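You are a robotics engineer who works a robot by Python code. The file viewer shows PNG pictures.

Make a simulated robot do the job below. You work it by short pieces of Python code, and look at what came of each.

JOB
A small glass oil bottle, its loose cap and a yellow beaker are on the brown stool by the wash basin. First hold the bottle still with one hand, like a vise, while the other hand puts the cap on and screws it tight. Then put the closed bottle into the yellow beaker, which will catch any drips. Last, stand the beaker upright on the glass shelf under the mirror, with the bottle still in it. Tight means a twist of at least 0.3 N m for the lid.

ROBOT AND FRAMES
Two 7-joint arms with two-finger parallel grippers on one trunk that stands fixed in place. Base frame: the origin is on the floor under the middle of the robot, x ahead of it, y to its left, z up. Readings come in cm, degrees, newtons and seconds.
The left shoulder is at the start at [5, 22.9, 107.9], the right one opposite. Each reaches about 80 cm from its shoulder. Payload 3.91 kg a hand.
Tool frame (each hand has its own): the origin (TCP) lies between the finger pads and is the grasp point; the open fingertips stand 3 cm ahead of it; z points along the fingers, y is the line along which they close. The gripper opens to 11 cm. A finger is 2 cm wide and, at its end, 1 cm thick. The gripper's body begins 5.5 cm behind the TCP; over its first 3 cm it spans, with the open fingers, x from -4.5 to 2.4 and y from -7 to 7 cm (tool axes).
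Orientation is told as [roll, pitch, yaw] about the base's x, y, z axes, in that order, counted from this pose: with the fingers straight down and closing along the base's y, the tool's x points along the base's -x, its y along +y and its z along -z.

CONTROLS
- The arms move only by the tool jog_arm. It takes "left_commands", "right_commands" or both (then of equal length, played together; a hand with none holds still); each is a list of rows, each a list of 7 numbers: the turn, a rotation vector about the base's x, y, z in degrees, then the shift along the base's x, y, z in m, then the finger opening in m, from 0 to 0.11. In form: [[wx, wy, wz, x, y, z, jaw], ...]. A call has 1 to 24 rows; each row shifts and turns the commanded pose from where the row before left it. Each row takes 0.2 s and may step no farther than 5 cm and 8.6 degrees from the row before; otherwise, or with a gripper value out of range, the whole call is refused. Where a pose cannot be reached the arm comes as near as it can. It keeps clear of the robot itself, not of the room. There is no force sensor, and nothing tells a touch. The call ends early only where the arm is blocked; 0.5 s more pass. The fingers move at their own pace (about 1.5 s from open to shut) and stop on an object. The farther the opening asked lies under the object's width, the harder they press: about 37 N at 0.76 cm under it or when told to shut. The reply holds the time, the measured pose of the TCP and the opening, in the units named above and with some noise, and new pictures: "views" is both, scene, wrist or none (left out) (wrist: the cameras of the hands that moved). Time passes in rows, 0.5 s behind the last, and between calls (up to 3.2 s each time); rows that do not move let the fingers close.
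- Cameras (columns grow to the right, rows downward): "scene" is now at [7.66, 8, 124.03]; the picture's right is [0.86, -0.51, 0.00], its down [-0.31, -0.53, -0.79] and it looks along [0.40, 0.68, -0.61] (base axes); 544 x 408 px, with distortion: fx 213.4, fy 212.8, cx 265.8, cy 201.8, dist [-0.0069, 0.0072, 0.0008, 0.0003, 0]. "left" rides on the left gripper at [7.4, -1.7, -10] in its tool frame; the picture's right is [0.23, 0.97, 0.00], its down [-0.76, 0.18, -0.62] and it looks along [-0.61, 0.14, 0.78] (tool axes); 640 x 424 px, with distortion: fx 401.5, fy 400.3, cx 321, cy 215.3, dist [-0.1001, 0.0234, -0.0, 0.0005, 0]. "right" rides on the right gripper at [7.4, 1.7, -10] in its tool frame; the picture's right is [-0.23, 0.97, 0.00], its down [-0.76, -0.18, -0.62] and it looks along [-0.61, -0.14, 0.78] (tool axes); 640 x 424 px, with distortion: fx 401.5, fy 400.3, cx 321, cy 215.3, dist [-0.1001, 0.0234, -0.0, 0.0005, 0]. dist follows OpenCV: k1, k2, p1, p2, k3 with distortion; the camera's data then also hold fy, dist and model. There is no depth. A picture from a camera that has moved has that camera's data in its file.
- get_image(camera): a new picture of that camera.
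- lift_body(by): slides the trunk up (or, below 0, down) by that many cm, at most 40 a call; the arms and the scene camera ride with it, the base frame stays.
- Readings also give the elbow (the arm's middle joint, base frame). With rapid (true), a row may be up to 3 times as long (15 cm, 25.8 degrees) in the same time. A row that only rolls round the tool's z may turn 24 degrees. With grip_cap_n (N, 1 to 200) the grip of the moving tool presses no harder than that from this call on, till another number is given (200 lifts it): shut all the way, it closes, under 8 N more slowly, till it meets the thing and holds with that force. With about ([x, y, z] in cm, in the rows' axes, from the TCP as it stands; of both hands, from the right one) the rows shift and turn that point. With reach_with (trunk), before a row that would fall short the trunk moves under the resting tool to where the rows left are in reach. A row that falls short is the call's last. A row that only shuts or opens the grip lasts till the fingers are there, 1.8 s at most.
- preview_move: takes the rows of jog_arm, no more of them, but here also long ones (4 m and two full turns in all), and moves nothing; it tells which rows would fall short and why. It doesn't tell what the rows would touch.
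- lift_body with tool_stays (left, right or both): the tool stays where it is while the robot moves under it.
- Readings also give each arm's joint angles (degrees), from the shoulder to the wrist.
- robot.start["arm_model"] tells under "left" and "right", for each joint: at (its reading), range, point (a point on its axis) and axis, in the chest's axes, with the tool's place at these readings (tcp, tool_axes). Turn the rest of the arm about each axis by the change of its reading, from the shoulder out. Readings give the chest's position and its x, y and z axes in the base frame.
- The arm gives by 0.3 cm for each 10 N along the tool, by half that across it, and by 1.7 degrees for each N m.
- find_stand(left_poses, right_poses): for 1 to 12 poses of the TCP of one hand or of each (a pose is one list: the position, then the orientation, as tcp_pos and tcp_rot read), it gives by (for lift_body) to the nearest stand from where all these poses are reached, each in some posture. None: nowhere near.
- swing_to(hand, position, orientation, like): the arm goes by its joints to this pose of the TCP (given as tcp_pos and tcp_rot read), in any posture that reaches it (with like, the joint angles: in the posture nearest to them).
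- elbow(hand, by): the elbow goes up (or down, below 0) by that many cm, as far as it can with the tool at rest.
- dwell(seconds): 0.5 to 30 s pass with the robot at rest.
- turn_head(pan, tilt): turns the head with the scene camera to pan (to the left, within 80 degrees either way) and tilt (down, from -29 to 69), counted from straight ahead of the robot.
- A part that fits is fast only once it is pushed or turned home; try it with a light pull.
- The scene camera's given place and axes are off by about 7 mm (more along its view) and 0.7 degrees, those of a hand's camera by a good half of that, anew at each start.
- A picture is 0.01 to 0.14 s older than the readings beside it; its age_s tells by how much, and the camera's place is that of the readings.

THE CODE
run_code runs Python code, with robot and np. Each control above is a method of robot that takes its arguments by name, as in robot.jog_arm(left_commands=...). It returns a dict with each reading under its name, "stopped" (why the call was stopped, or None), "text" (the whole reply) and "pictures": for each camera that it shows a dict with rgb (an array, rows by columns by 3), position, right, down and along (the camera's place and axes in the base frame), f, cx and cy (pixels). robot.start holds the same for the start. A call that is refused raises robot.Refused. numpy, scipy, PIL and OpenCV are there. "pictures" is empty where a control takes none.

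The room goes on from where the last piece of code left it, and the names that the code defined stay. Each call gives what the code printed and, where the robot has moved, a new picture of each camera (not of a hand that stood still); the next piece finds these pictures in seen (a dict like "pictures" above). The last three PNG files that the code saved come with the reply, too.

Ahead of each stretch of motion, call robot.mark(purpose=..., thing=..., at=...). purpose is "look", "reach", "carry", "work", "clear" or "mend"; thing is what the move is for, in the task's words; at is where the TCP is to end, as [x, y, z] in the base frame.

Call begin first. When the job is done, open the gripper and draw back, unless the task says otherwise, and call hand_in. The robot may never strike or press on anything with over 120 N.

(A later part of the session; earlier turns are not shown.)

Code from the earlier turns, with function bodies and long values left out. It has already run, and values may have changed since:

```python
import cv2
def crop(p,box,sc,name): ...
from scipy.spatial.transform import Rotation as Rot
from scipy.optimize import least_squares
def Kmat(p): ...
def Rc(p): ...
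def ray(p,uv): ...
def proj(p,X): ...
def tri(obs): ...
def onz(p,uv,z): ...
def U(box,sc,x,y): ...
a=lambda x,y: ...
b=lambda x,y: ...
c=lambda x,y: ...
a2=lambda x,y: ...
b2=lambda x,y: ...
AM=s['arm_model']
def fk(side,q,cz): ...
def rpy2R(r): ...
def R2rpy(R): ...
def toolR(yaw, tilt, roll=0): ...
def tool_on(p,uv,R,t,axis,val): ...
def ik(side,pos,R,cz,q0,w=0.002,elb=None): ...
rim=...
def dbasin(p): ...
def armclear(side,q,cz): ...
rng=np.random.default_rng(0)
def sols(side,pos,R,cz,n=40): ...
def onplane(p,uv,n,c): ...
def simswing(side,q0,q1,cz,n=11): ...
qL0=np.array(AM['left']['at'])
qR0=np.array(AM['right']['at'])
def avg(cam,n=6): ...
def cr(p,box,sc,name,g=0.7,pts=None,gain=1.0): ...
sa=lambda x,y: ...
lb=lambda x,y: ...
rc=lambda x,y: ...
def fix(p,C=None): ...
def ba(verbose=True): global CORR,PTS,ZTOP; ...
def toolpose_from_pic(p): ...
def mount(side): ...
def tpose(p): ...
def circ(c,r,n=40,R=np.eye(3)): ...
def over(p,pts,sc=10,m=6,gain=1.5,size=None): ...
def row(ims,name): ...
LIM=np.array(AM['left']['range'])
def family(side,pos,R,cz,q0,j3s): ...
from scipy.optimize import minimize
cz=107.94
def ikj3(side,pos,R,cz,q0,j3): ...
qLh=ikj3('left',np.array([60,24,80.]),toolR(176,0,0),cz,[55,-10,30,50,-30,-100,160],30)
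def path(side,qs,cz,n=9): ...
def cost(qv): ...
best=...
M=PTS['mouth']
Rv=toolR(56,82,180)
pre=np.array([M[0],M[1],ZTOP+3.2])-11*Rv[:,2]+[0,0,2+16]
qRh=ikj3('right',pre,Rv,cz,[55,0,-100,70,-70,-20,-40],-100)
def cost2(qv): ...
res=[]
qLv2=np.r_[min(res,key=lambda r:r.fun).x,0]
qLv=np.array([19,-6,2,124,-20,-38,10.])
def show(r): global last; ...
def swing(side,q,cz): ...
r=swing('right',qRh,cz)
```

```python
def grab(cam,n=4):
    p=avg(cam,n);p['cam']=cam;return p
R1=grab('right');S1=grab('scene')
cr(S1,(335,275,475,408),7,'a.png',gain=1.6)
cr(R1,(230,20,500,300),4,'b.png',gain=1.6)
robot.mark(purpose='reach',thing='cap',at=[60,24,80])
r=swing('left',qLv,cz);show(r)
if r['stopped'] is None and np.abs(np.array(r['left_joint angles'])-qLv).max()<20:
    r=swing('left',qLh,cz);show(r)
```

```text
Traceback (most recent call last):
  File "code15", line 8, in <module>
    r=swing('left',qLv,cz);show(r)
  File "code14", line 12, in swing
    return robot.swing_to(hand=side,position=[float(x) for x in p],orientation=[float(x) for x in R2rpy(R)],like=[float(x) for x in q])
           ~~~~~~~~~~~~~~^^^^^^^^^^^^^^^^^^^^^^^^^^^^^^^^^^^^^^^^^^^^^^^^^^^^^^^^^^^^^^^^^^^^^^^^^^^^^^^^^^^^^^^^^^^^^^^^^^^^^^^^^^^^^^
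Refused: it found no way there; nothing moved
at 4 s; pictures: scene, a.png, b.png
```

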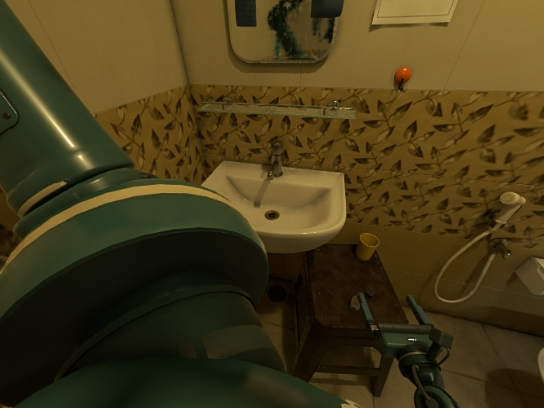

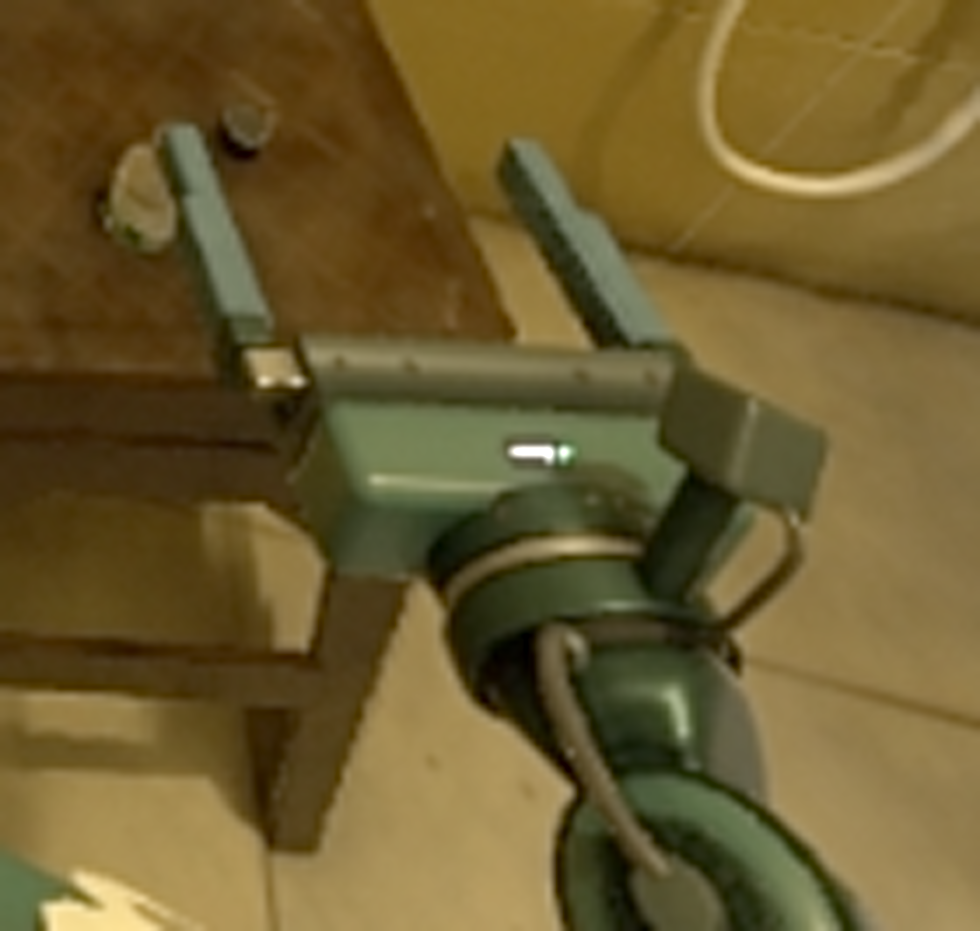

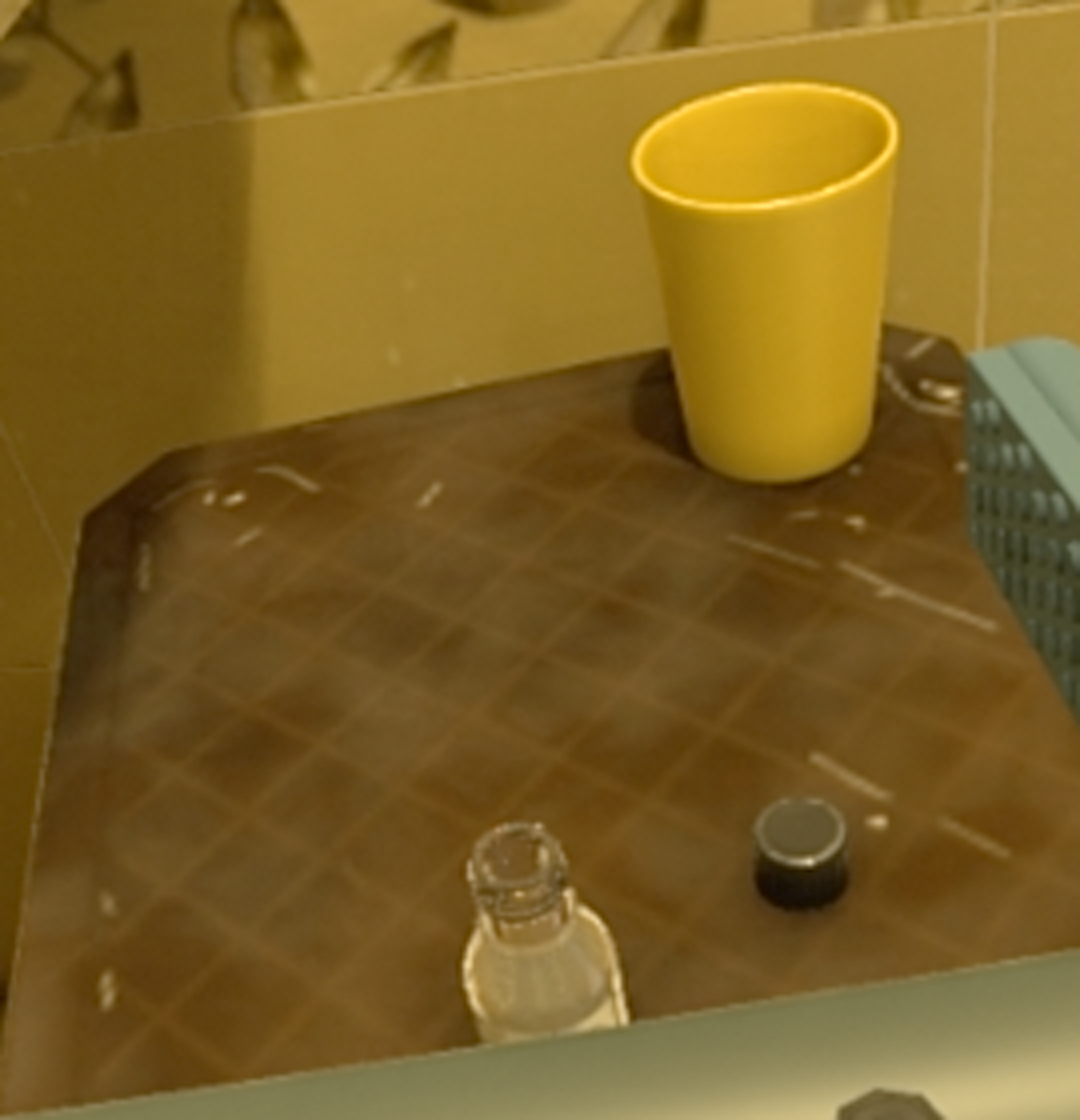

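```python
def devs(side,q0,q1,cz,n=15):
    seg=[fk(side,q0+(q1-q0)*t,cz) for t in np.linspace(0,1,n)];o=[]
    for ps in (np.array([x[0] for x in seg]),np.array([x[2][5] for x in seg])):
        u=ps[-1]-ps[0];Ln=np.linalg.norm(u);u/=Ln;v=ps-ps[0]
        o.append(np.linalg.norm(v-np.outer(np.clip(v@u,0,Ln),u),axis=1).max())
    ps=np.array([x[0] for x in seg])
    o.append(min(ps[0,2],ps[-1,2])-ps[:,2].min())
    o.append(min(min(dbasin(x[0]),dbasin(x[2][3]),dbasin((x[2][3]+x[2][5])/2),dbasin(x[2][5])) for x in seg))
    o.append(np.linalg.norm(np.diff(ps,axis=0),axis=1).sum())
    return np.array(o)
print(devs('left',qL0,qLv,cz),devs('left',qLv,qLh,cz))
for q in ([25,20,-15,115,-10,-20,0],[35,25,-25,110,0,-20,0],[45,40,-35,105,20,-10,0],[55,70,-43,93,35,-5,0],[30,40,-20,115,-10,0,-20],[30,10,-10,115,-10,-30,0],[35,5,-5,115,-15,-40,0]):
    q=np.array(q,float);p,R,pts,_=fk('left',q,cz);print(q,p,R[:,2],pts[3],devs('left',qL0,q,cz),devs('left',q,qLh,cz))
print(robot.find_stand(left_poses=[[float(x) for x in np.r_[fk('left',qLv,cz)[0],R2rpy(fk('left',qLv,cz)[1])]]])['text'])
print(R2rpy(fk('left',qLv,cz)[1]))
```

```text
[10.   22.01  0.   11.36 47.06] [ 9.52  2.87  0.   11.49 36.19]
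[ 25.  20. -15. 115. -10. -20.   0.] [ 57.07  18.31 108.79] [ 0.88 -0.22  0.43] [19.14 33.02 82.2 ] [ 9.79 22.57  0.   10.37 48.11] [17.79  6.31  0.   10.69 50.91]
[ 35.  25. -25. 110.   0. -20.   0.] [ 58.9   13.35 109.78] [ 0.84 -0.38  0.37] [22.81 35.23 85.67] [13.38 24.53  0.    9.57 54.14] [19.2   7.29  0.   10.53 54.72]
[ 45.  40. -35. 105.  20. -10.   0.] [ 59.9   15.04 110.48] [ 0.78 -0.54  0.32] [23.48 41.95 91.79] [14.09 23.43  0.   10.84 55.03] [21.35  9.03  0.   10.47 59.66]
[ 55.  70. -43.  93.  35.  -5.   0.] [ 62.28  40.63 112.61] [ 0.96 -0.23  0.18] [ 15.58  51.56 102.33] [13.29 17.63  0.   20.87 55.7 ] [12.64  7.23  0.   11.23 55.63]
[ 30.  40. -20. 115. -10.   0. -20.] [ 53.29  18.3  113.12] [ 0.68 -0.51  0.53] [18.73 42.3  87.93] [ 7.2  19.16  0.    9.77 40.96] [25.45  8.86  0.    9.26 68.52]
[ 30.  10. -10. 115. -10. -30.   0.] [ 58.22  19.9  112.66] [ 0.91 -0.07  0.41] [22.01 27.94 82.43] [11.03 23.53  0.    9.89 48.85] [14.46  5.12  0.   12.31 47.32]
[ 35.   5.  -5. 115. -15. -40.   0.] [ 58.72  24.   115.44] [0.93 0.1  0.37] [24.36 25.43 83.77] [11.95 23.41  0.    9.59 49.5 ] [12.44  4.67  0.   12.65 45.86]
by: 0.0
[-165.27  -74.74  179.06]
at 4 s; pictures: scene
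```

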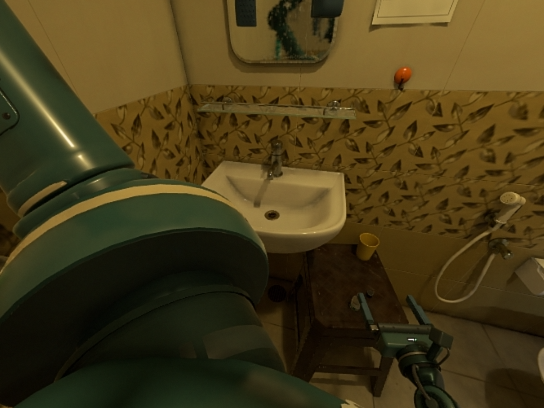

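```python
print(robot.preview_move(left_commands=[[0,0,20,0,0,0,0.11]]*16)['text'])
print(robot.preview_move(left_commands=[[0,0,-10,0,0,0,0.11]]*8)['text'])
print(robot.preview_move(left_commands=[[0,0,17.6,0.039,-0.004,-0.048,0.11]]*10)['text'])
def hand_pts(p,R):
    return p+np.array([[0,6.5,3],[0,-6.5,3],[10,-2,-10],[-4.5,7,-6],[-4.5,-7,-6]])@R.T
def dshelf(p):
    d=(114-p[0]-p[1])/1.414;dz=max(p[2]-108,103-p[2],0)
    return min(np.hypot(max(d,0),dz),(124-p[0]-p[1])/1.414,(p[0]-p[1]+71.5)/1.414)
def cost3(qv):
    c=0
    for q0,q1 in ((qL0,qv),(qv,qLh)):
        d=devs('left',q0,q1,cz,9);c+=d[4]+5*max(d[0]-14,0)+5*max(d[1]-17.5,0)+5*max(11.5-d[3],0)
        for t in (.25,.5,.75,1):
            p,R,pts,_=fk('left',q0+(q1-q0)*t,cz);c+=3*max(0,12-min(dshelf(x) for x in hand_pts(p,R)))
    return c+max(0,qv[5]+15)
res=[]
for q0 in ([50,65,-43,100,35,-18,0],[45,60,-50,105,60,-20,-30]):
    r=minimize(cost3,np.array(q0,float),method='Nelder-Mead',options={'maxfev':600,'xatol':1,'fatol':.1,'initial_simplex':np.array(q0,float)+np.vstack([np.zeros(7),10*np.eye(7)])})
    q=r.x;p,R,pts,_=fk('left',q,cz);print(q,r.fun,p,R[:,2],pts[3],devs('left',qL0,q,cz),devs('left',q,qLh,cz));res.append(r)
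```

```text
every row is in reach
left hand would fall short: row 3, 4, 5, 6, 7, 8 (row 3: joint 2, 6, 7 at its end (1 is at the shoulder); short by 0.1 cm and 10.0 degrees; another posture of the arm reaches the last pose; with reach_with the robot looks for a place from which the rows are in reach)
left hand would fall short: row 9, 10 (row 9: joint 1, 2 at its end (1 is at the shoulder); short by 2.7 cm and 7.0 degrees; another posture of the arm reaches the last pose; with reach_with the robot looks for a place from which the rows are in reach)
[ 50.42  62.6  -32.71 101.14  35.17 -19.18   1.71] 190.76683278803347 [ 61.69  34.45 113.6 ] [ 0.96 -0.24  0.14] [17.81 49.93 99.54] [14.1  17.5   0.   17.95 55.64] [15.53  6.81  0.   10.96 56.56]
[107.04  86.31 -79.81 123.77  16.92 -55.5  -40.24] 144.5707311630121 [ 48.68  42.38 125.03] [0.94 0.28 0.21] [  8.69  53.71 109.45] [10.07 17.33  0.   29.16 40.31] [14.46 16.84  0.   13.16 83.17]
at 4 s; pictures: scene
```

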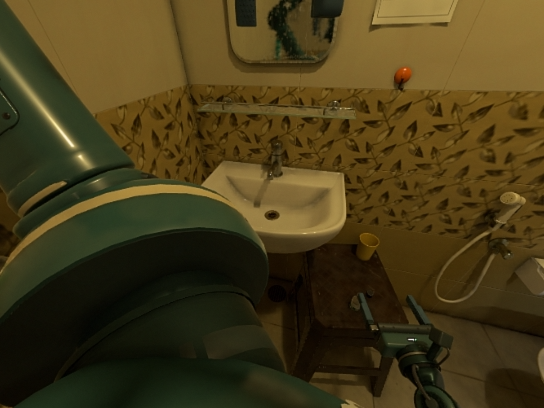

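```python
def report(q0,q1,cz,n=9):
    for t in np.linspace(0,1,n):
        p,R,pts,_=fk('left',q0+(q1-q0)*t,cz);hp=hand_pts(p,R)
        print('  ',round(t,2),p,R[:,2],'wr',pts[5],'el',pts[3],'shelf',round(min(dshelf(x) for x in list(hp)+[pts[3],pts[5]]),1),'basin',round(min(dbasin(x) for x in list(hp)+[pts[3],pts[5],(pts[3]+pts[5])/2]),1))
for q0 in ([70,65,-55,115,25,-35,-20],[85,70,-70,115,20,-50,-20]):
    r=minimize(cost3,np.array(q0,float),method='Nelder-Mead',bounds=[(0,110),(20,72),(-100,0),(60,128),(-60,80),(-80,-15),(-80,80)],options={'maxfev':700,'xatol':1,'fatol':.1,'initial_simplex':np.array(q0,float)+np.vstack([np.zeros(7),-8*np.eye(7)])})
    q=r.x;print(q,r.fun,devs('left',qL0,q,cz),devs('left',q,qLh,cz));res.append(r)
qv=min(res[2:],key=lambda r:r.fun).x;report(qL0,qv,cz);report(qv,qLh,cz)
```

```text
[ 74.71  67.96 -49.49 123.43  -3.08 -79.75 -79.82] 150.23204714538784 [10.92 17.56  0.   23.95 43.89] [14.12 12.79  0.   11.46 65.24]
[ 77.63  71.03 -57.54 127.98   4.05 -79.65 -79.54] 149.37008108071103 [11.84 17.5   0.   24.78 44.43] [14.13 14.63  0.   11.71 66.58]
   0.0 [ 21.08  28.21 128.54] [-0.  0. -1.] wr [ 21.11  28.2  147.54] el [ -2.84  39.29 133.14] shelf 20.8 basin 45.0
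   0.12 [ 26.64  28.72 127.8 ] [ 0.32 -0.38 -0.87] wr [ 20.55  35.85 144.33] el [ -4.22  43.64 129.16] shelf 16.7 basin 41.3
   0.25 [ 31.94  29.79 129.55] [ 0.58 -0.62 -0.53] wr [ 21.    41.59 139.66] el [ -4.4   47.35 124.64] shelf 14.0 basin 41.2
   0.38 [ 36.55  32.26 132.09] [ 0.73 -0.67 -0.12] wr [ 22.6   44.97 134.28] el [ -3.29  50.32 119.97] shelf 12.7 basin 43.7
   0.5 [ 40.61  35.76 133.53] [ 0.81 -0.53  0.24] wr [ 25.14  45.8  128.95] el [ -0.93  52.43 115.54] shelf 12.8 basin 38.5
   0.62 [ 44.39  39.   132.67] [ 0.86 -0.27  0.44] wr [ 28.13  44.16 124.3 ] el [  2.53  53.64 111.72] shelf 14.4 basin 33.5
   0.75 [ 47.8   40.52 129.42] [0.89 0.01 0.46] wr [ 30.93  40.39 120.68] el [  6.83  53.9  108.81] shelf 17.3 basin 29.1
   0.88 [ 50.17  39.61 124.58] [0.91 0.24 0.34] wr [ 32.88  35.06 118.15] el [ 11.66  53.23 107.03] shelf 18.1 basin 26.1
   1.0 [ 50.61  36.67 119.36] [0.9  0.41 0.15] wr [ 33.52  28.87 116.45] el [ 16.64  51.67 106.49] shelf 16.3 basin 24.8
   0.0 [ 50.61  36.67 119.36] [0.9  0.41 0.15] wr [ 33.52  28.87 116.45] el [ 16.64  51.67 106.49] shelf 16.3 basin 24.8
   0.12 [ 52.75  37.68 124.12] [0.85 0.49 0.2 ] wr [ 36.69  28.29 120.27] el [ 21.34  49.16 105.01] shelf 16.2 basin 23.1
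   0.25 [ 54.61  39.86 126.25] [0.79 0.59 0.15] wr [ 39.56  28.62 123.35] el [ 25.38  45.87 103.23] shelf 16.4 basin 21.2
   0.38 [ 56.78  42.56 125.02] [0.75 0.67 0.  ] wr [ 42.62  29.89 124.99] el [ 28.64  41.92 101.26] shelf 14.1 basin 19.3
   0.5 [ 59.39  44.57 120.13] [ 0.69  0.68 -0.23] wr [ 46.2   31.61 124.51] el [31.03 37.43 99.21] shelf 11.0 basin 17.5
   0.62 [ 62.    44.49 111.94] [ 0.61  0.61 -0.5 ] wr [ 50.32  32.91 121.45] el [32.52 32.53 97.22] shelf 5.1 basin 16.4
   0.75 [ 63.67  41.2  101.44] [ 0.48  0.45 -0.75] wr [ 54.56  32.67 115.77] el [33.08 27.35 95.42] shelf 0.0 basin 13.3
   0.88 [63.3  34.24 90.19] [ 0.27  0.23 -0.93] wr [ 58.13  29.9  107.95] el [32.72 22.03 93.94] shelf 10.2 basin 10.3
   1.0 [60. 24. 80.] [ 0.  0. -1.] wr [60. 24. 99.] el [31.47 16.7  92.91] shelf 18.5 basin 7.7
at 4 s; pictures: none, as the robot has not moved
```

```python
def fkv(side,Q,cz):
    m=AM[side];n=len(Q);R=np.tile(np.eye(3),(n,1,1));t=np.zeros((n,3));pts=[]
    for i in range(7):
        ax=np.array(m['axis'][i],float);ax/=np.linalg.norm(ax);p=np.array(m['point'][i],float)
        pts.append(R@p+t+[0,0,cz])
        Ri=Rot.from_rotvec(np.outer(np.radians(Q[:,i]-m['at'][i]),ax)).as_matrix()
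        t=np.einsum('nij,nj->ni',R,p-Ri@p)+t;R=R@Ri
    return R@np.array(m['tcp'])+t+[0,0,cz],R@np.array(m['tool_axes']).T,np.stack(pts,1)
gx=np.arange(-30,110,1.);G=np.array([[-cv2.pointPolygonTest(rim.reshape(-1,1,2),(float(x),float(y)),True) for y in gx] for x in gx])
def dbv(P):
    i=np.clip(np.round(P[...,0]+30).astype(int),0,139);j=np.clip(np.round(P[...,1]+30).astype(int),0,139)
    return np.hypot(np.maximum(G[i,j],0),np.maximum(np.maximum(P[...,2]-82,68-P[...,2]),0))
def dsv(P):
    d=(114-P[...,0]-P[...,1])/1.414;dz=np.maximum(np.maximum(P[...,2]-108,103-P[...,2]),0);du=np.maximum((P[...,0]-P[...,1]-18)/1.414,0)
    return np.minimum(np.minimum(np.sqrt(np.maximum(d,0)**2+dz**2+du**2),(124-P[...,0]-P[...,1])/1.414),(P[...,0]-P[...,1]+71.5)/1.414)
HP=np.array([[0,6.5,3],[0,-6.5,3],[10,-2,-10],[-4.5,7,-6],[-4.5,-7,-6]])
def segm(Q0,Q1,cz,n=15):
    N=len(Q0);T=np.linspace(0,1,n)[None,:,None];Q=(Q0[:,None]+(Q1-Q0)[:,None]*T).reshape(-1,7)
    p,R,pts=fkv('left',Q,cz);hp=(p[:,None]+np.einsum('nij,kj->nki',R,HP)).reshape(N,-1,3)
    ap=np.stack([pts[:,3],pts[:,5],(pts[:,3]+pts[:,5])/2],1).reshape(N,-1,3);o={}
    for nm,ps in (('dev',p.reshape(N,n,3)),('wdev',pts[:,5].reshape(N,n,3))):
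        u=ps[:,-1]-ps[:,0];Ln=np.linalg.norm(u,axis=1)+1e-6;u/=Ln[:,None];v=ps-ps[:,:1]
        o[nm]=np.linalg.norm(v-np.clip(np.einsum('ntk,nk->nt',v,u),0,Ln[:,None])[...,None]*u[:,None],axis=2).max(1)
    ps=p.reshape(N,n,3);o['len']=np.linalg.norm(np.diff(ps,axis=1),axis=2).sum(1)
    o['sink']=np.minimum(ps[:,0,2],ps[:,-1,2])-ps[:,:,2].min(1)
    o['hb']=dbv(hp).min(1);o['ab']=dbv(ap).min(1);o['hs']=dsv(hp).min(1);o['as']=dsv(ap).min(1)
    o['rh']=np.linalg.norm(hp-np.array([41,8,77.]),axis=2).min(1)
    o['head']=np.linalg.norm(hp-np.array([3,0,122.]),axis=2).min(1)
    o['rot']=np.linalg.norm(np.diff(R[:,:,2].reshape(N,n,3),axis=1),axis=2).sum(1)
    return o
def pen(o,wd=18):
    m=lambda x:np.maximum(x,0)
    return o['len']+6*o['rot']+10*(m(o['dev']-15)+m(o['wdev']-wd)+m(o['sink']-3)+m(6.5-o['hb'])+m(11.5-o['ab'])+m(10-o['hs'])+m(13-o['as'])+m(17-o['rh'])+m(24-o['head']))
def search(mu,wd=18,it=40,N=300):
    mu=np.array(mu,float);sd=np.full(7,18.)
    for k in range(it):
        Q=np.clip(mu+sd*rng.standard_normal((N,7)),LIM[:,0]+8,LIM[:,1]-10)
        c_=pen(segm(np.tile(qL0,(N,1)),Q,cz),wd)+pen(segm(Q,np.tile(qLh,(N,1)),cz),wd)+2*np.maximum(0,18-np.abs(Q[:,5]))+np.maximum(0,15-np.abs(Q[:,1]-90))
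        e=Q[np.argsort(c_)[:30]];mu=e.mean(0);sd=0.5*sd+0.5*e.std(0)*1.25
    print(mu,c_.min())
    for o in (segm(qL0[None],mu[None],cz),segm(mu[None],qLh[None],cz)): print('   ',{k:round(float(v[0]),1) for k,v in o.items()})
    return mu
cands=[search(m) for m in ([50,62,-40,105,35,-20,0],[75,68,-55,120,0,-70,-40],[20,40,-10,120,-10,-20,0])]
```

```text
[  60.51   56.22  -43.12  133.95   -9.72 -103.96 -162.39] 171.7463449103534
    {'dev': 14.9, 'wdev': 18.0, 'len': 48.1, 'sink': 0.0, 'hb': 25.2, 'ab': 18.2, 'hs': 19.0, 'as': 13.9, 'rh': 36.9, 'head': 28.5, 'rot': 3.3}
    {'dev': 14.4, 'wdev': 14.7, 'len': 56.4, 'sink': 0.0, 'hb': 6.7, 'ab': 13.9, 'hs': 6.3, 'as': 19.6, 'rh': 19.1, 'head': 45.4, 'rot': 1.7}
[  71.53   31.77  -16.62  133.96  -10.85 -106.73 -152.24] 166.33135199338767
    {'dev': 14.7, 'wdev': 18.2, 'len': 47.8, 'sink': 0.5, 'hb': 42.2, 'ab': 18.7, 'hs': 28.4, 'as': 13.8, 'rh': 51.1, 'head': 28.5, 'rot': 3.8}
    {'dev': 14.9, 'wdev': 13.3, 'len': 65.2, 'sink': 0.0, 'hb': 8.0, 'ab': 17.2, 'hs': 8.2, 'as': 20.6, 'rh': 19.1, 'head': 42.4, 'rot': 1.8}
[ 13.84  -2.78   9.6  133.93   9.72 -21.24  49.25] 116.92607838896959
    {'dev': 6.1, 'wdev': 17.9, 'len': 36.0, 'sink': 0.0, 'hb': 23.7, 'ab': 12.5, 'hs': 20.9, 'as': 16.1, 'rh': 30.1, 'head': 28.5, 'rot': 3.4}
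    {'dev': 11.7, 'wdev': 4.4, 'len': 47.3, 'sink': 0.0, 'hb': 6.5, 'ab': 15.7, 'hs': 11.8, 'as': 23.3, 'rh': 19.1, 'head': 44.4, 'rot': 2.2}
at 4 s; pictures: none, as the robot has not moved
```

```python
qLv=cands[2];print(fk('left',qLv,cz)[0])
robot.mark(purpose='reach',thing='cap',at=[60,24,80])
try:
    r=swing('left',qLv,cz);show(r)
    if r['stopped'] is None and np.abs(np.array(r['left_joint angles'])-qLv).max()<15:
        r=swing('left',qLh,cz);show(r)
except robot.Refused as e: print('refused',e)
```

```text
[ 46.91  28.62 113.62]
refused it found no way there; nothing moved
at 4 s; pictures: scene
```

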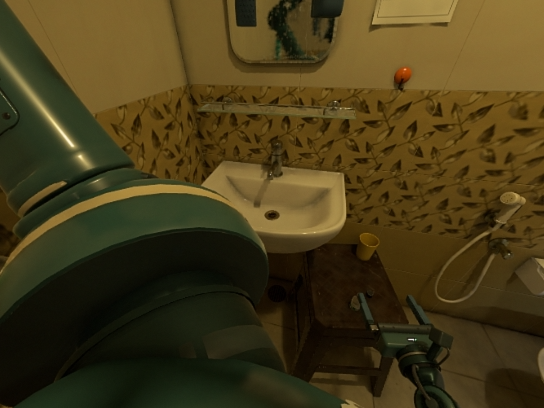

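```python
def pen(o,wd=18,ab=15.5):
    m=lambda x:np.maximum(x,0)
    return o['len']+6*o['rot']+10*(m(o['dev']-16.5)+m(o['wdev']-wd)+m(o['sink']-3)+m(6.3-o['hb'])+m(ab-o['ab'])+m(9-o['hs'])+m(13-o['as'])+m(17-o['rh'])+m(24-o['head']))
def search(mu,wd=18,it=35,N=300,lo=None,hi=None,ab=15.5):
    mu=np.array(mu,float);sd=np.full(7,15.)
    lo=LIM[:,0]+8 if lo is None else np.array(lo);hi=LIM[:,1]-10 if hi is None else np.array(hi)
    for k in range(it):
        Q=np.clip(mu+sd*rng.standard_normal((N,7)),lo,hi)
        c_=pen(segm(np.tile(qL0,(N,1)),Q,cz),wd,ab)+pen(segm(Q,np.tile(qLh,(N,1)),cz),wd,ab)+2*np.maximum(0,18-np.abs(Q[:,5]))
        e=Q[np.argsort(c_)[:30]];mu=e.mean(0);sd=0.5*sd+0.5*e.std(0)*1.25
    p,R,pts,_=fk('left',mu,cz);print(mu,c_.min(),p,R[:,2],pts[3])
    for o in (segm(qL0[None],mu[None],cz),segm(mu[None],qLh[None],cz)): print('   ',{k:round(float(v[0]),1) for k,v in o.items()})
    return mu
c2=[search([55,10,-5,125,-10,-60,0],25,lo=[45,-10,-60,60,-90,-100,-100],hi=[100,70,60,132,90,60,100]),
    search([15,70,15,116,-5,47,-50],25,lo=[-20,50,-60,60,-90,-60,-120],hi=[60,78,60,132,90,90,100],ab=13)]
```

```text
[ 64.65  30.99 -39.2  131.98 -37.19 -99.98 -97.75] 133.87739686055062 [ 44.65  25.67 125.51] [0.74 0.54 0.41] [30.27 37.78 97.69]
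    {'dev': 11.8, 'wdev': 22.9, 'len': 39.5, 'sink': 0.0, 'hb': 34.8, 'ab': 15.7, 'hs': 26.7, 'as': 14.1, 'rh': 42.4, 'head': 28.5, 'rot': 3.4}
    {'dev': 16.1, 'wdev': 13.5, 'len': 61.8, 'sink': 0.0, 'hb': 8.0, 'ab': 15.5, 'hs': 9.1, 'as': 22.3, 'rh': 19.1, 'head': 38.0, 'rot': 2.0}
[  55.36   50.08  -54.22   95.14   77.76   25.42 -111.08] 148.44987786694668 [ 61.38  21.12 111.67] [ 0.7  -0.44  0.56] [23.06 45.63 96.89]
    {'dev': 16.3, 'wdev': 24.7, 'len': 58.7, 'sink': 0.0, 'hb': 24.9, 'ab': 15.0, 'hs': 12.0, 'as': 14.2, 'rh': 32.7, 'head': 28.5, 'rot': 3.1}
    {'dev': 16.2, 'wdev': 10.7, 'len': 56.7, 'sink': 0.0, 'hb': 8.0, 'ab': 13.0, 'hs': 9.0, 'as': 20.3, 'rh': 19.1, 'head': 53.2, 'rot': 2.4}
at 4 s; pictures: none, as the robot has not moved
```

```python
done=False
for qLv in (c2[1],c2[0]):
    try:
        r=swing('left',qLv,cz);show(r);done=True;break
    except robot.Refused as e: print('refused',e)
if done and r['stopped'] is None and np.abs(np.array(r['left_joint angles'])-qLv).max()<8:
    try:
        r=swing('left',qLh,cz);show(r)
    except robot.Refused as e: print('second refused',e)
```

```text
refused it found no way there; nothing moved
refused it found no way there; nothing moved
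at 4 s; pictures: scene
```

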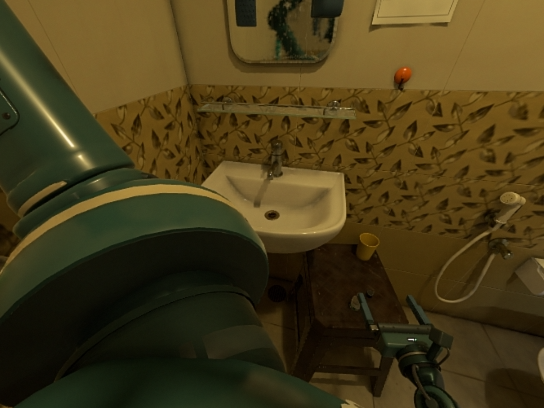

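```python
Sf=fix(S1)
cb=onplane(Sf,(189,84),[1,1,0],126.6);print('corner',cb,onplane(Sf,(206,160),[1,1,0],126.6),onplane(Sf,(171,2),[1,1,0],126.6))
print('band right',onplane(Sf,(540,95),[1,1,0],126.6),'left wall',onz(Sf,(95,113),cb[2]),onz(Sf,(140,99),cb[2]))
Q=np.array([qL0+(c2[1]-qL0)*t for t in np.linspace(0,1,25)]);p,R,pts=fkv('left',Q,cz)
cr(S1,(0,0,300,408),3,'a.png',gain=1.8,pts=proj(Sf,pts[:,3]))
cr(S1,(215,0,355,70),7,'b.png',gain=1.5)
print(pts[::3,3])
```

```text
corner [ 28.41  98.19 111.18] [28.81 97.79 80.45] [ 28.24  98.36 133.21]
band right [101.81  24.79 110.68] left wall [  0.07  71.66 111.18] [ 10.4   81.54 111.18]
[[ -2.84  39.29 133.14]
 [ -2.77  44.66 128.71]
 [ -1.6   48.97 123.49]
 [  0.7   52.02 117.86]
 [  4.05  53.65 112.26]
 [  8.27  53.78 107.06]
 [ 13.08  52.42 102.62]
 [ 18.14  49.65  99.18]
 [ 23.06  45.63  96.89]]
at 4 s; pictures: a.png, b.png
```

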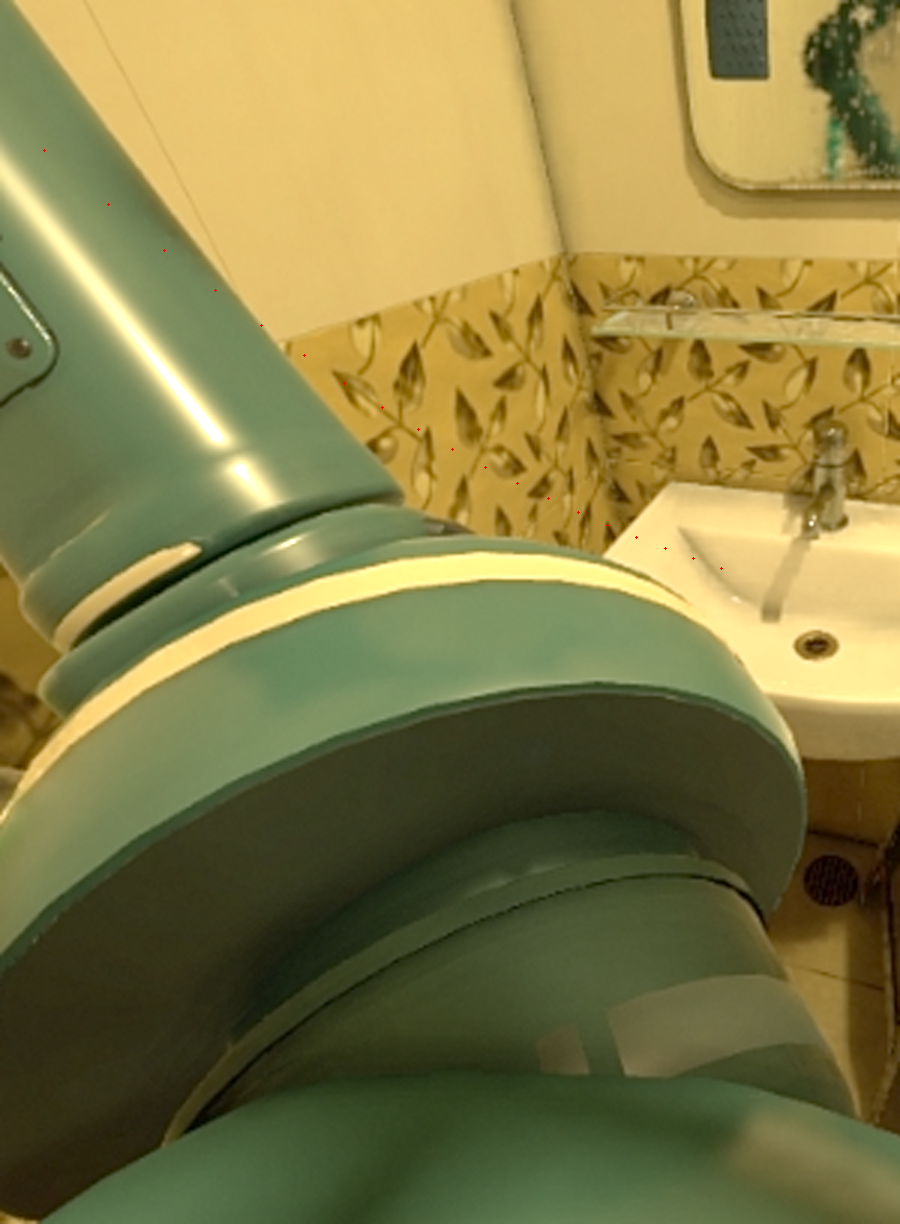

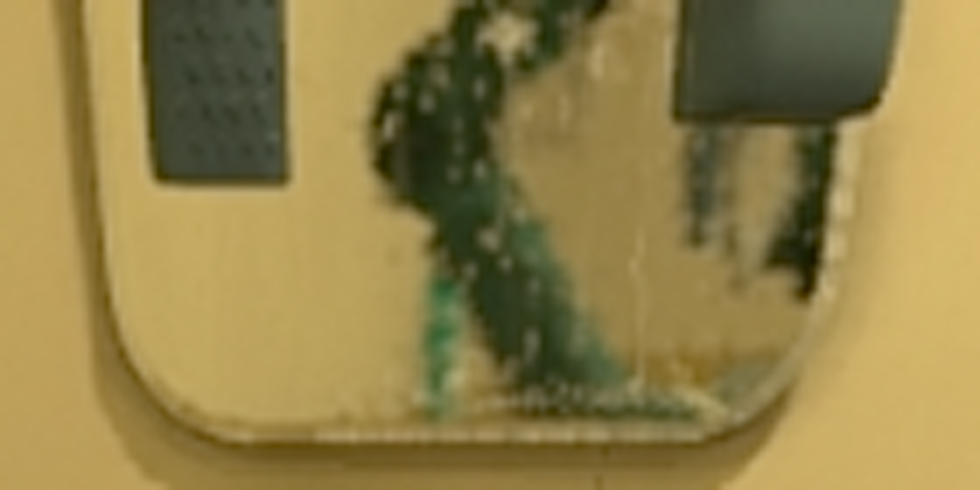

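```python
qv=c2[1]
for t in (0.72,0.45,0.25):
    q=qL0+(qv-qL0)*t;print(t,q,fk('left',q,cz)[0])
    try:
        r=swing('left',q,cz);show(r);break
    except robot.Refused as e: print('refused',e)
```

```text
0.72 [  45.82   77.11  -32.51   95.91   50.06   50.55 -122.98] [ 47.18  38.64 126.04]
refused it found no way there; nothing moved
0.45 [  36.61  103.18  -11.58   96.66   23.35   74.78 -134.45] [ 32.01  34.76 131.58]
refused it found no way there; nothing moved
0.25 [  29.8   122.49    3.93   97.22    3.57   92.72 -142.95] [ 25.68  30.1  129.36]
t 9.1 stopped None
   left_tcp_pos [25.7, 30.15, 129.27]
   left_tcp_rot [-59.2, 3.8, 8.2]
   left_finger_gap 11.0
   left_joint angles [27.5, 142.6, -13.0, 97.1, -160.2, -97.0, 16.5]
   left_elbow [-4.46, 42.21, 130.34]
   right_tcp_pos [46.21, 15.03, 71.54]
   right_tcp_rot [1.2, 81.9, -122.5]
   right_finger_gap 11.01
   right_joint angles [47.1, 10.5, -97.2, 75.2, -74.0, -23.3, -50.7]
   right_elbow [27.35, -26.65, 86.76]
   trunk travel left (down, up) [-29.9, 20.4]
   chest position [0.03, -0.0, 107.73]
   head pan, tilt [59.4, 37.7]
at 9 s; pictures: scene, left
```

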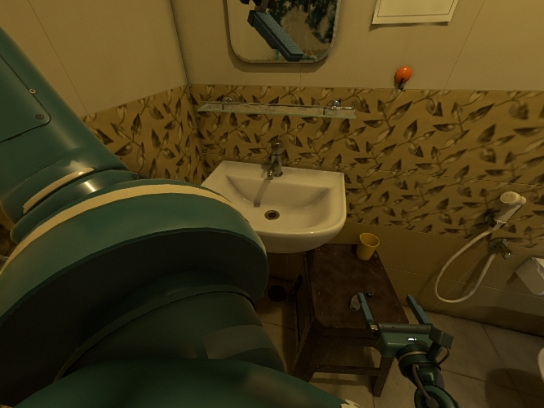

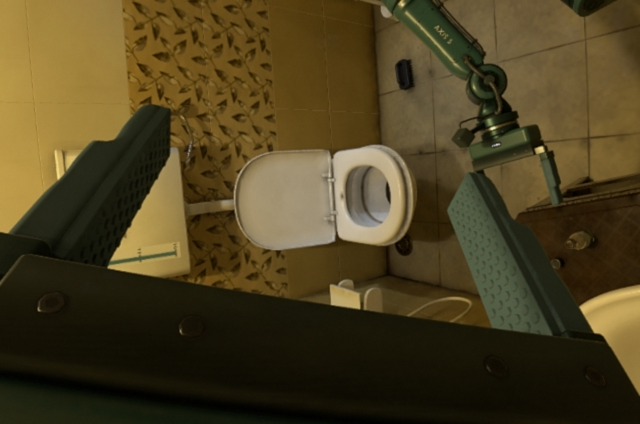

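```python
S2=grab('scene',6);L2=grab('left',3)
Sf=fix(S2)
n=np.array([1,1,0])/2**.5
for uv in [(277,42),(277,58),(240,30),(262,20),(300,50)]:
    o,d=ray(fix(S1),uv);X=onplane(fix(S1),uv,[1,1,0],124.5);d2=d-2*(d@n)*n
    print(uv,X,d2,'to left wall',X+d2*((-70.5-(X[0]-X[1]))/(d2[0]-d2[1])),[np.round(X+d2*k) for k in (50,80,110)])
for uv in [(5,200),(20,225),(0,30),(80,118),(28,2),(78,95)]: print(uv,onplane(Sf,uv,[1,-1,0],-70.5))
cr(S2,(0,0,220,260),4,'a.png',gain=1.8)
cr(L2,(380,0,640,270),4,'b.png',gain=1.6)
```

```text
(277, 42) [ 50.79  73.71 123.18] [-0.84 -0.54 -0.01] to left wall [-83.69 -13.19 120.84] [array([  9.,  47., 122.]), array([-16.,  30., 122.]), array([-42.,  14., 122.])]
(277, 58) [ 50.83  73.67 119.24] [-0.84 -0.54 -0.06] to left wall [-84.38 -13.88 108.83] [array([  9.,  47., 116.]), array([-16.,  30., 114.]), array([-41.,  14., 112.])]
(240, 30) [ 42.8   81.7  126.17] [-0.91 -0.42  0.02] to left wall [-16.67  53.83 127.65] [array([ -2.,  60., 127.]), array([-30.,  48., 128.]), array([-57.,  35., 129.])]
(262, 20) [ 47.64  76.86 128.25] [-0.87 -0.5   0.05] to left wall [-48.66  21.84 133.7 ] [array([  4.,  52., 131.]), array([-22.,  37., 132.]), array([-48.,  22., 134.])]
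(300, 50) [ 55.69  68.81 121.21] [-0.79 -0.61 -0.04] to left wall [-203.18 -132.68  108.  ] [array([ 16.,  38., 119.]), array([ -7.,  20., 118.]), array([-31.,   1., 117.])]
(5, 200) [-15.54  54.96 103.  ]
(20, 225) [-16.23  54.27  98.06]
(0, 30) [ -5.5   65.   125.39]
(80, 118) [ -2.42  68.08 111.21]
(28, 2) [ -1.08  69.42 129.11]
(78, 95) [ -1.    69.5  115.27]
at 9 s; pictures: a.png, b.png
```

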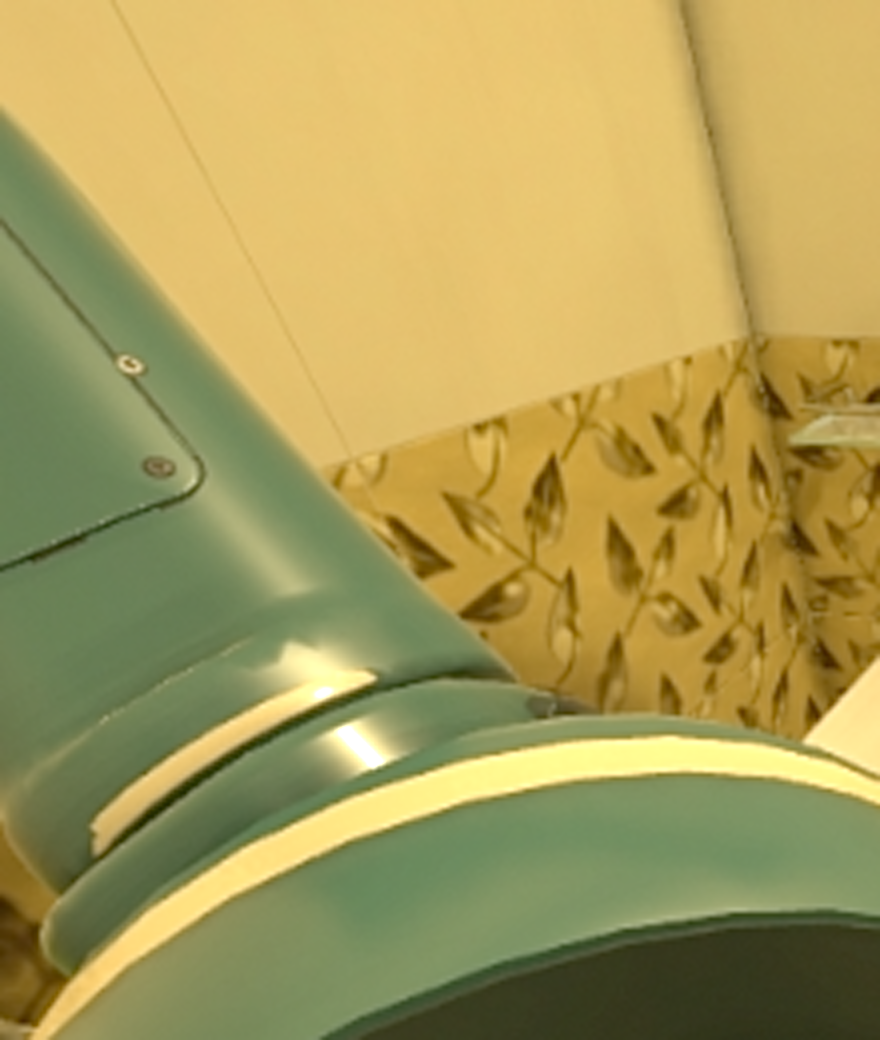

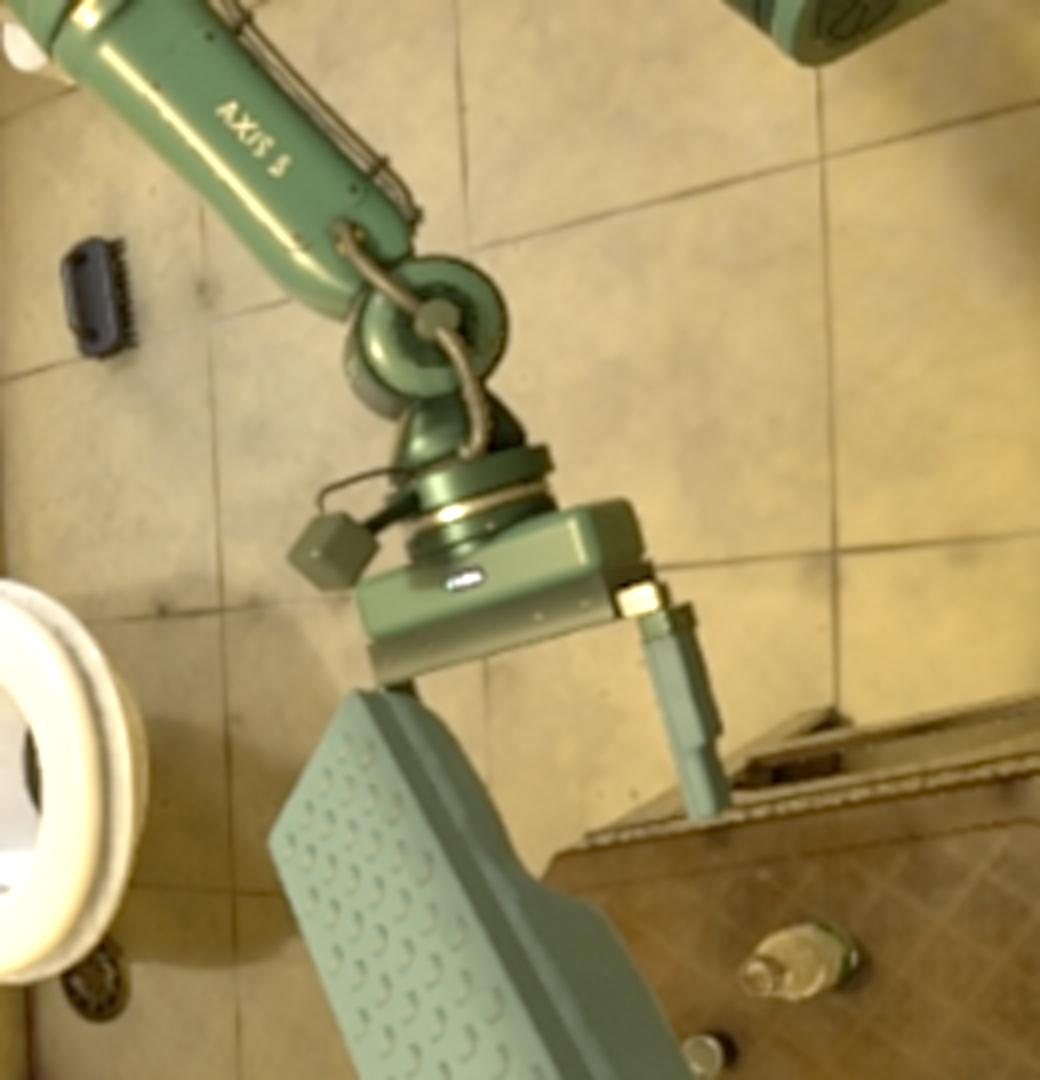

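```python
robot.mark(purpose='look',thing='wall beside the left elbow',at=[25.7,30.2,129.3])
r=robot.turn_head(pan=80,tilt=22);show(r)
S3=grab('scene',4);print(S3['position'])
Q=np.array([qL0+(c2[1]-qL0)*t for t in np.linspace(0,1,25)]);p,R,pts=fkv('left',Q,cz)
cr(S3,(0,0,544,408),2,'a.png',gain=1.8,pts=proj(fix(S3),pts[:,3]))
```

```text
t 10.4 stopped None
   left_tcp_pos [25.74, 30.12, 129.31]
   left_tcp_rot [-59.1, 4.2, 8.2]
   left_finger_gap 11.0
   left_joint angles [27.2, 142.7, -12.8, 96.9, -160.2, -97.3, 16.7]
   left_elbow [-4.21, 41.77, 130.51]
   right_tcp_pos [46.2, 15.04, 71.54]
   right_tcp_rot [1.1, 81.9, -122.6]
   right_finger_gap 11.01
   right_joint angles [47.1, 10.5, -97.2, 75.2, -74.0, -23.3, -50.7]
   right_elbow [27.35, -26.65, 86.76]
   trunk travel left (down, up) [-29.9, 20.4]
   chest position [0.03, -0.01, 107.73]
   head pan, tilt [79.9, 21.9]
[  4.69   9.89 126.62]
at 10 s; pictures: scene, a.png
```

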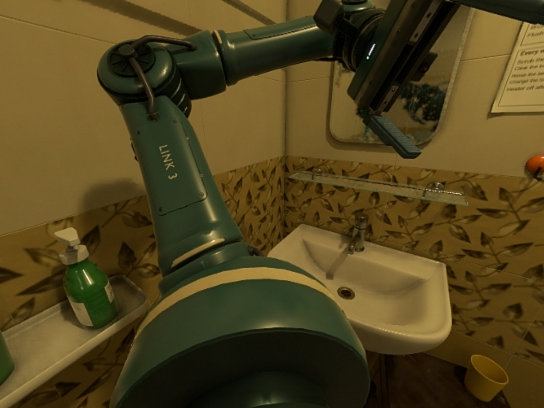

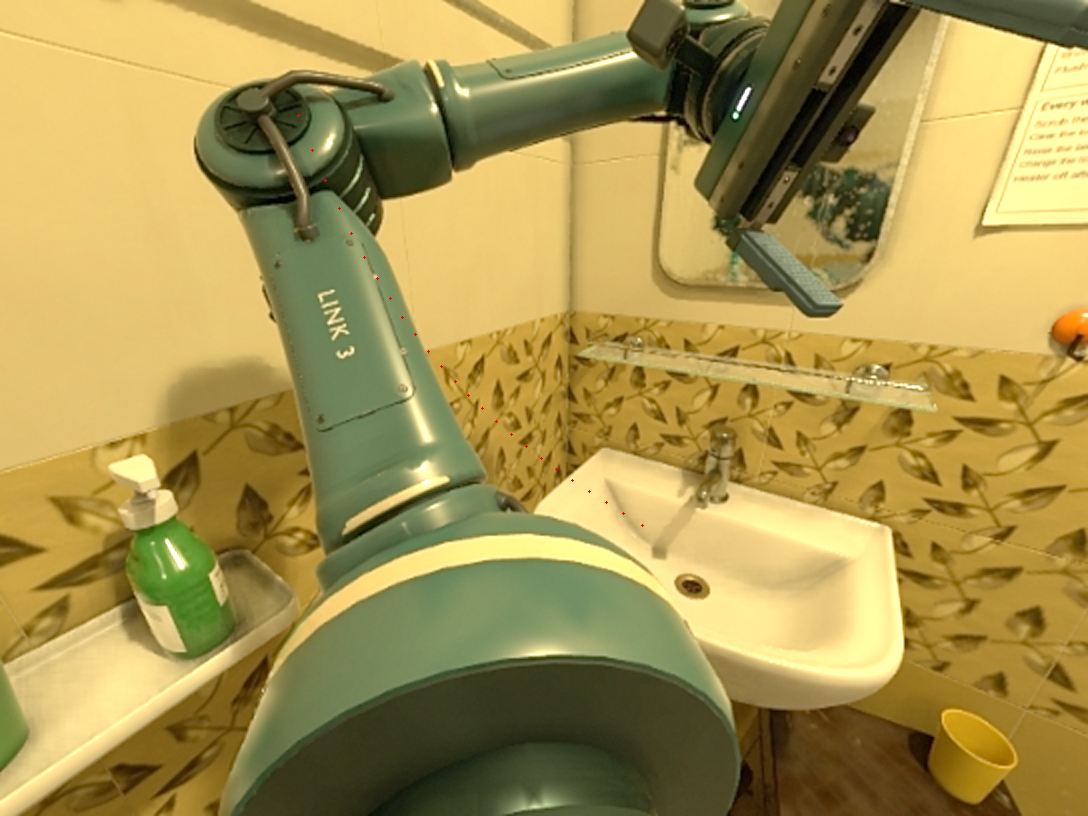

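```python
Sf=fix(S3)
print('band',[onplane(Sf,uv,[1,-1,0],-70.5) for uv in [(0,235),(75,215),(145,195),(220,173),(283,156)]])
bk=[onplane(Sf,uv,[1,-1,0],-70.5) for uv in [(119,274),(60,301),(5,329)]];print('shelf back',bk)
zs=bk[0][2]
print('front',[onz(Sf,uv,zs) for uv in [(148,300),(146,310),(75,355),(0,400)]])
base=onz(Sf,(97,315),zs-1);print('pump base',base)
o,d=ray(Sf,(67,231));k=np.linalg.norm((base-o)[:2])/np.linalg.norm(d[:2]);print('pump top',o+k*d)
el=fk('left',np.array(last['left_joint angles']),107.73)[2][3];print('elbow',el,proj(Sf,el),np.linalg.norm(el-Sf['position']))
for uv in [(98,72),(150,40),(170,60),(189,105)]:
    o,d=ray(Sf,uv);print(uv,np.linalg.norm(np.cross(el-o,d)))
cr(S3,(270,140,490,260),5,'a.png',gain=1.5)
```

```text
band [array([-28.08,  42.42, 111.5 ]), array([-22.17,  48.33, 111.31]), array([-13.6 ,  56.9 , 111.29]), array([  1.99,  72.49, 111.41]), array([ 27.37,  97.87, 111.01])]
shelf back [array([-19.89,  50.61,  96.13]), array([-26.48,  44.02,  96.81]), array([-30.91,  39.59,  96.81])]
front [array([-11.42,  42.03,  96.13]), array([-11.03,  39.78,  96.13]), array([-18.24,  33.64,  96.13]), array([-23.48,  29.75,  96.13])]
pump base [-19.64  41.24  95.13]
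pump top [-19.19  41.59 111.59]
elbow [ -4.41  42.04 130.32] [[147.56  88.55]] 33.99144405916219
(98, 72) 4.906853253908054
(150, 40) 5.202082783469186
(170, 60) 4.51539086895614
(189, 105) 5.084459878708589
at 10 s; pictures: a.png
```

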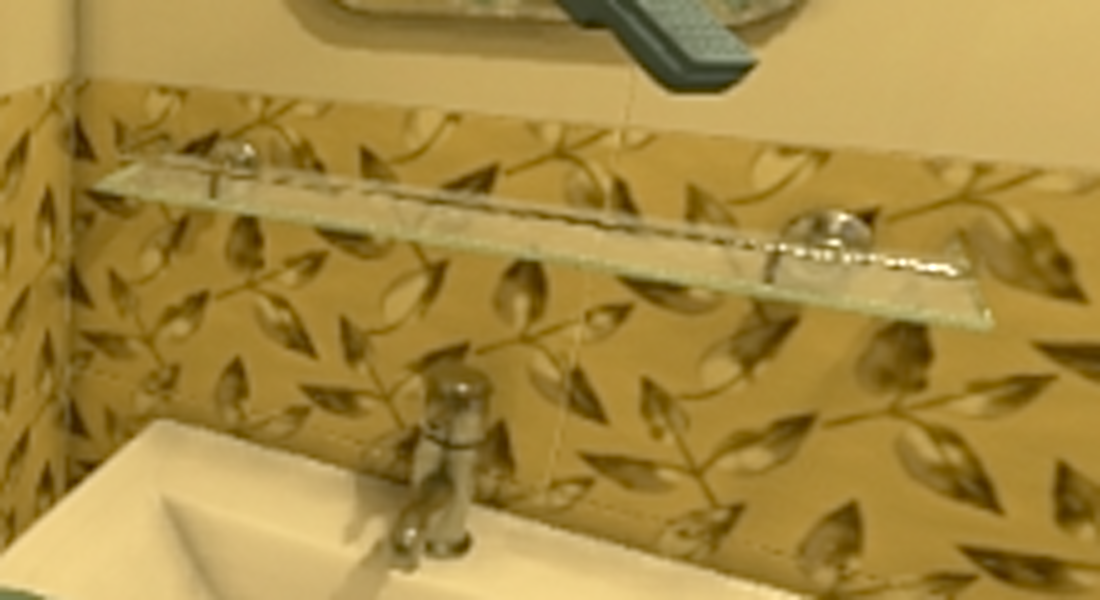

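```python
cz=107.73
qc=np.array(last['left_joint angles'])
def dsv(P):
    d=(114-P[...,0]-P[...,1])/1.414;dz=np.maximum(np.maximum(P[...,2]-108,103-P[...,2]),0);du=np.maximum((P[...,0]-P[...,1]-18)/1.414,0)
    ws=np.linalg.norm(P-np.array([-11,41,96.]),axis=-1)
    return np.minimum(np.minimum(np.minimum(np.sqrt(np.maximum(d,0)**2+dz**2+du**2),(124-P[...,0]-P[...,1])/1.414),(P[...,0]-P[...,1]+70.5)/1.414),ws)
def pen2(o,ab=15.5,aw=16.55):
    m=lambda x:np.maximum(x,0)
    return o['len']+6*o['rot']+10*(m(o['dev']-16)+m(o['sink']-3)+m(12-o['hb'])+m(ab-o['ab'])+m(12-o['hs'])+4*m(aw-o['as'])+m(19-o['rh'])+m(25-o['head']))
Rh=toolR(176,0,0)
def tail(E):
    p,R,pts=fkv('left',E,cz)
    return np.linalg.norm(p-[60,24,80],axis=1)+6*np.arccos(np.clip(-R[:,2,2],-1,1))+0.03*np.abs(E[:,6]-160)
def search2(mu,it=60,N=400):
    mu=np.array(mu,float);sd=np.full(14,15.)
    lo=np.r_[[-58,100,-139,20,-155,-108,-164],[15,-18,-15,30,-70,-108,-30]];hi=np.r_[[160,143,139,134,155,108,164],[90,25,45,132,40,-25,164]]
    for k in range(it):
        Q=np.clip(mu+sd*rng.standard_normal((N,14)),lo,hi);A,E=Q[:,:7],Q[:,7:]
        c_=pen2(segm(np.tile(qc,(N,1)),A,cz,9))+pen2(segm(A,E,cz,21))+tail(E)+np.maximum(0,22-np.abs(A[:,5]))+0.06*(np.abs(A-qc).max(1)+np.abs(A-E).max(1))
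        e=Q[np.argsort(c_)[:40]];mu=e.mean(0);sd=0.6*sd+0.4*e.std(0)*1.25
    A,E=mu[:7],mu[7:];print(c_.min())
    for q in (A,E):
        p,R,pts,_=fk('left',q,cz);print(q,p,R[:,2],pts[3])
    for o in (segm(qc[None],A[None],cz),segm(A[None],E[None],cz,31)): print('   ',{k:round(float(v[0]),1) for k,v in o.items()})
    return A,E
AE=[search2(m) for m in ([-10,140,0,120,-90,-50,50,20,0,5,125,-20,-40,100],[-20,140,-20,110,-100,-80,50,50,0,10,110,-30,-90,100])]
```

```text
111.66750099539573
[ -5.31 100.22 -24.06 133.95 -91.97 -84.07  59.55] [ 37.03  31.35 113.09] [ 0.53 -0.25  0.81] [  7.26  53.55 112.24]
[ 15.07 -17.45   5.25 131.97 -68.51 -28.08 158.81] [ 44.86  33.22 111.14] [0.63 0.62 0.47] [14.63 13.78 79.64]
    {'dev': 3.0, 'wdev': 8.0, 'len': 21.2, 'sink': 0.0, 'hb': 23.1, 'ab': 17.0, 'hs': 24.4, 'as': 17.0, 'rh': 33.2, 'head': 32.5, 'rot': 2.1}
    {'dev': 2.1, 'wdev': 2.3, 'len': 9.8, 'sink': 0.0, 'hb': 16.4, 'ab': 14.4, 'hs': 19.0, 'as': 16.6, 'rh': 30.2, 'head': 39.5, 'rot': 1.0}
111.59648917239646
[ -5.33 100.16 -23.78 133.96 -90.96 -82.41  62.2 ] [ 37.52  31.25 112.85] [ 0.55 -0.26  0.79] [  7.26  53.56 112.21]
[ 15.06 -17.41   4.82 131.96 -68.17 -29.2  159.62] [ 44.97  33.14 110.92] [0.63 0.63 0.45] [14.63 13.78 79.64]
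    {'dev': 3.0, 'wdev': 8.0, 'len': 21.8, 'sink': 0.0, 'hb': 22.7, 'ab': 17.1, 'hs': 24.0, 'as': 17.0, 'rh': 32.8, 'head': 32.5, 'rot': 2.1}
    {'dev': 2.1, 'wdev': 2.4, 'len': 9.5, 'sink': 0.0, 'hb': 16.3, 'ab': 14.4, 'hs': 19.0, 'as': 16.6, 'rh': 30.0, 'head': 39.8, 'rot': 1.0}
at 10 s; pictures: none, as the robot has not moved
```

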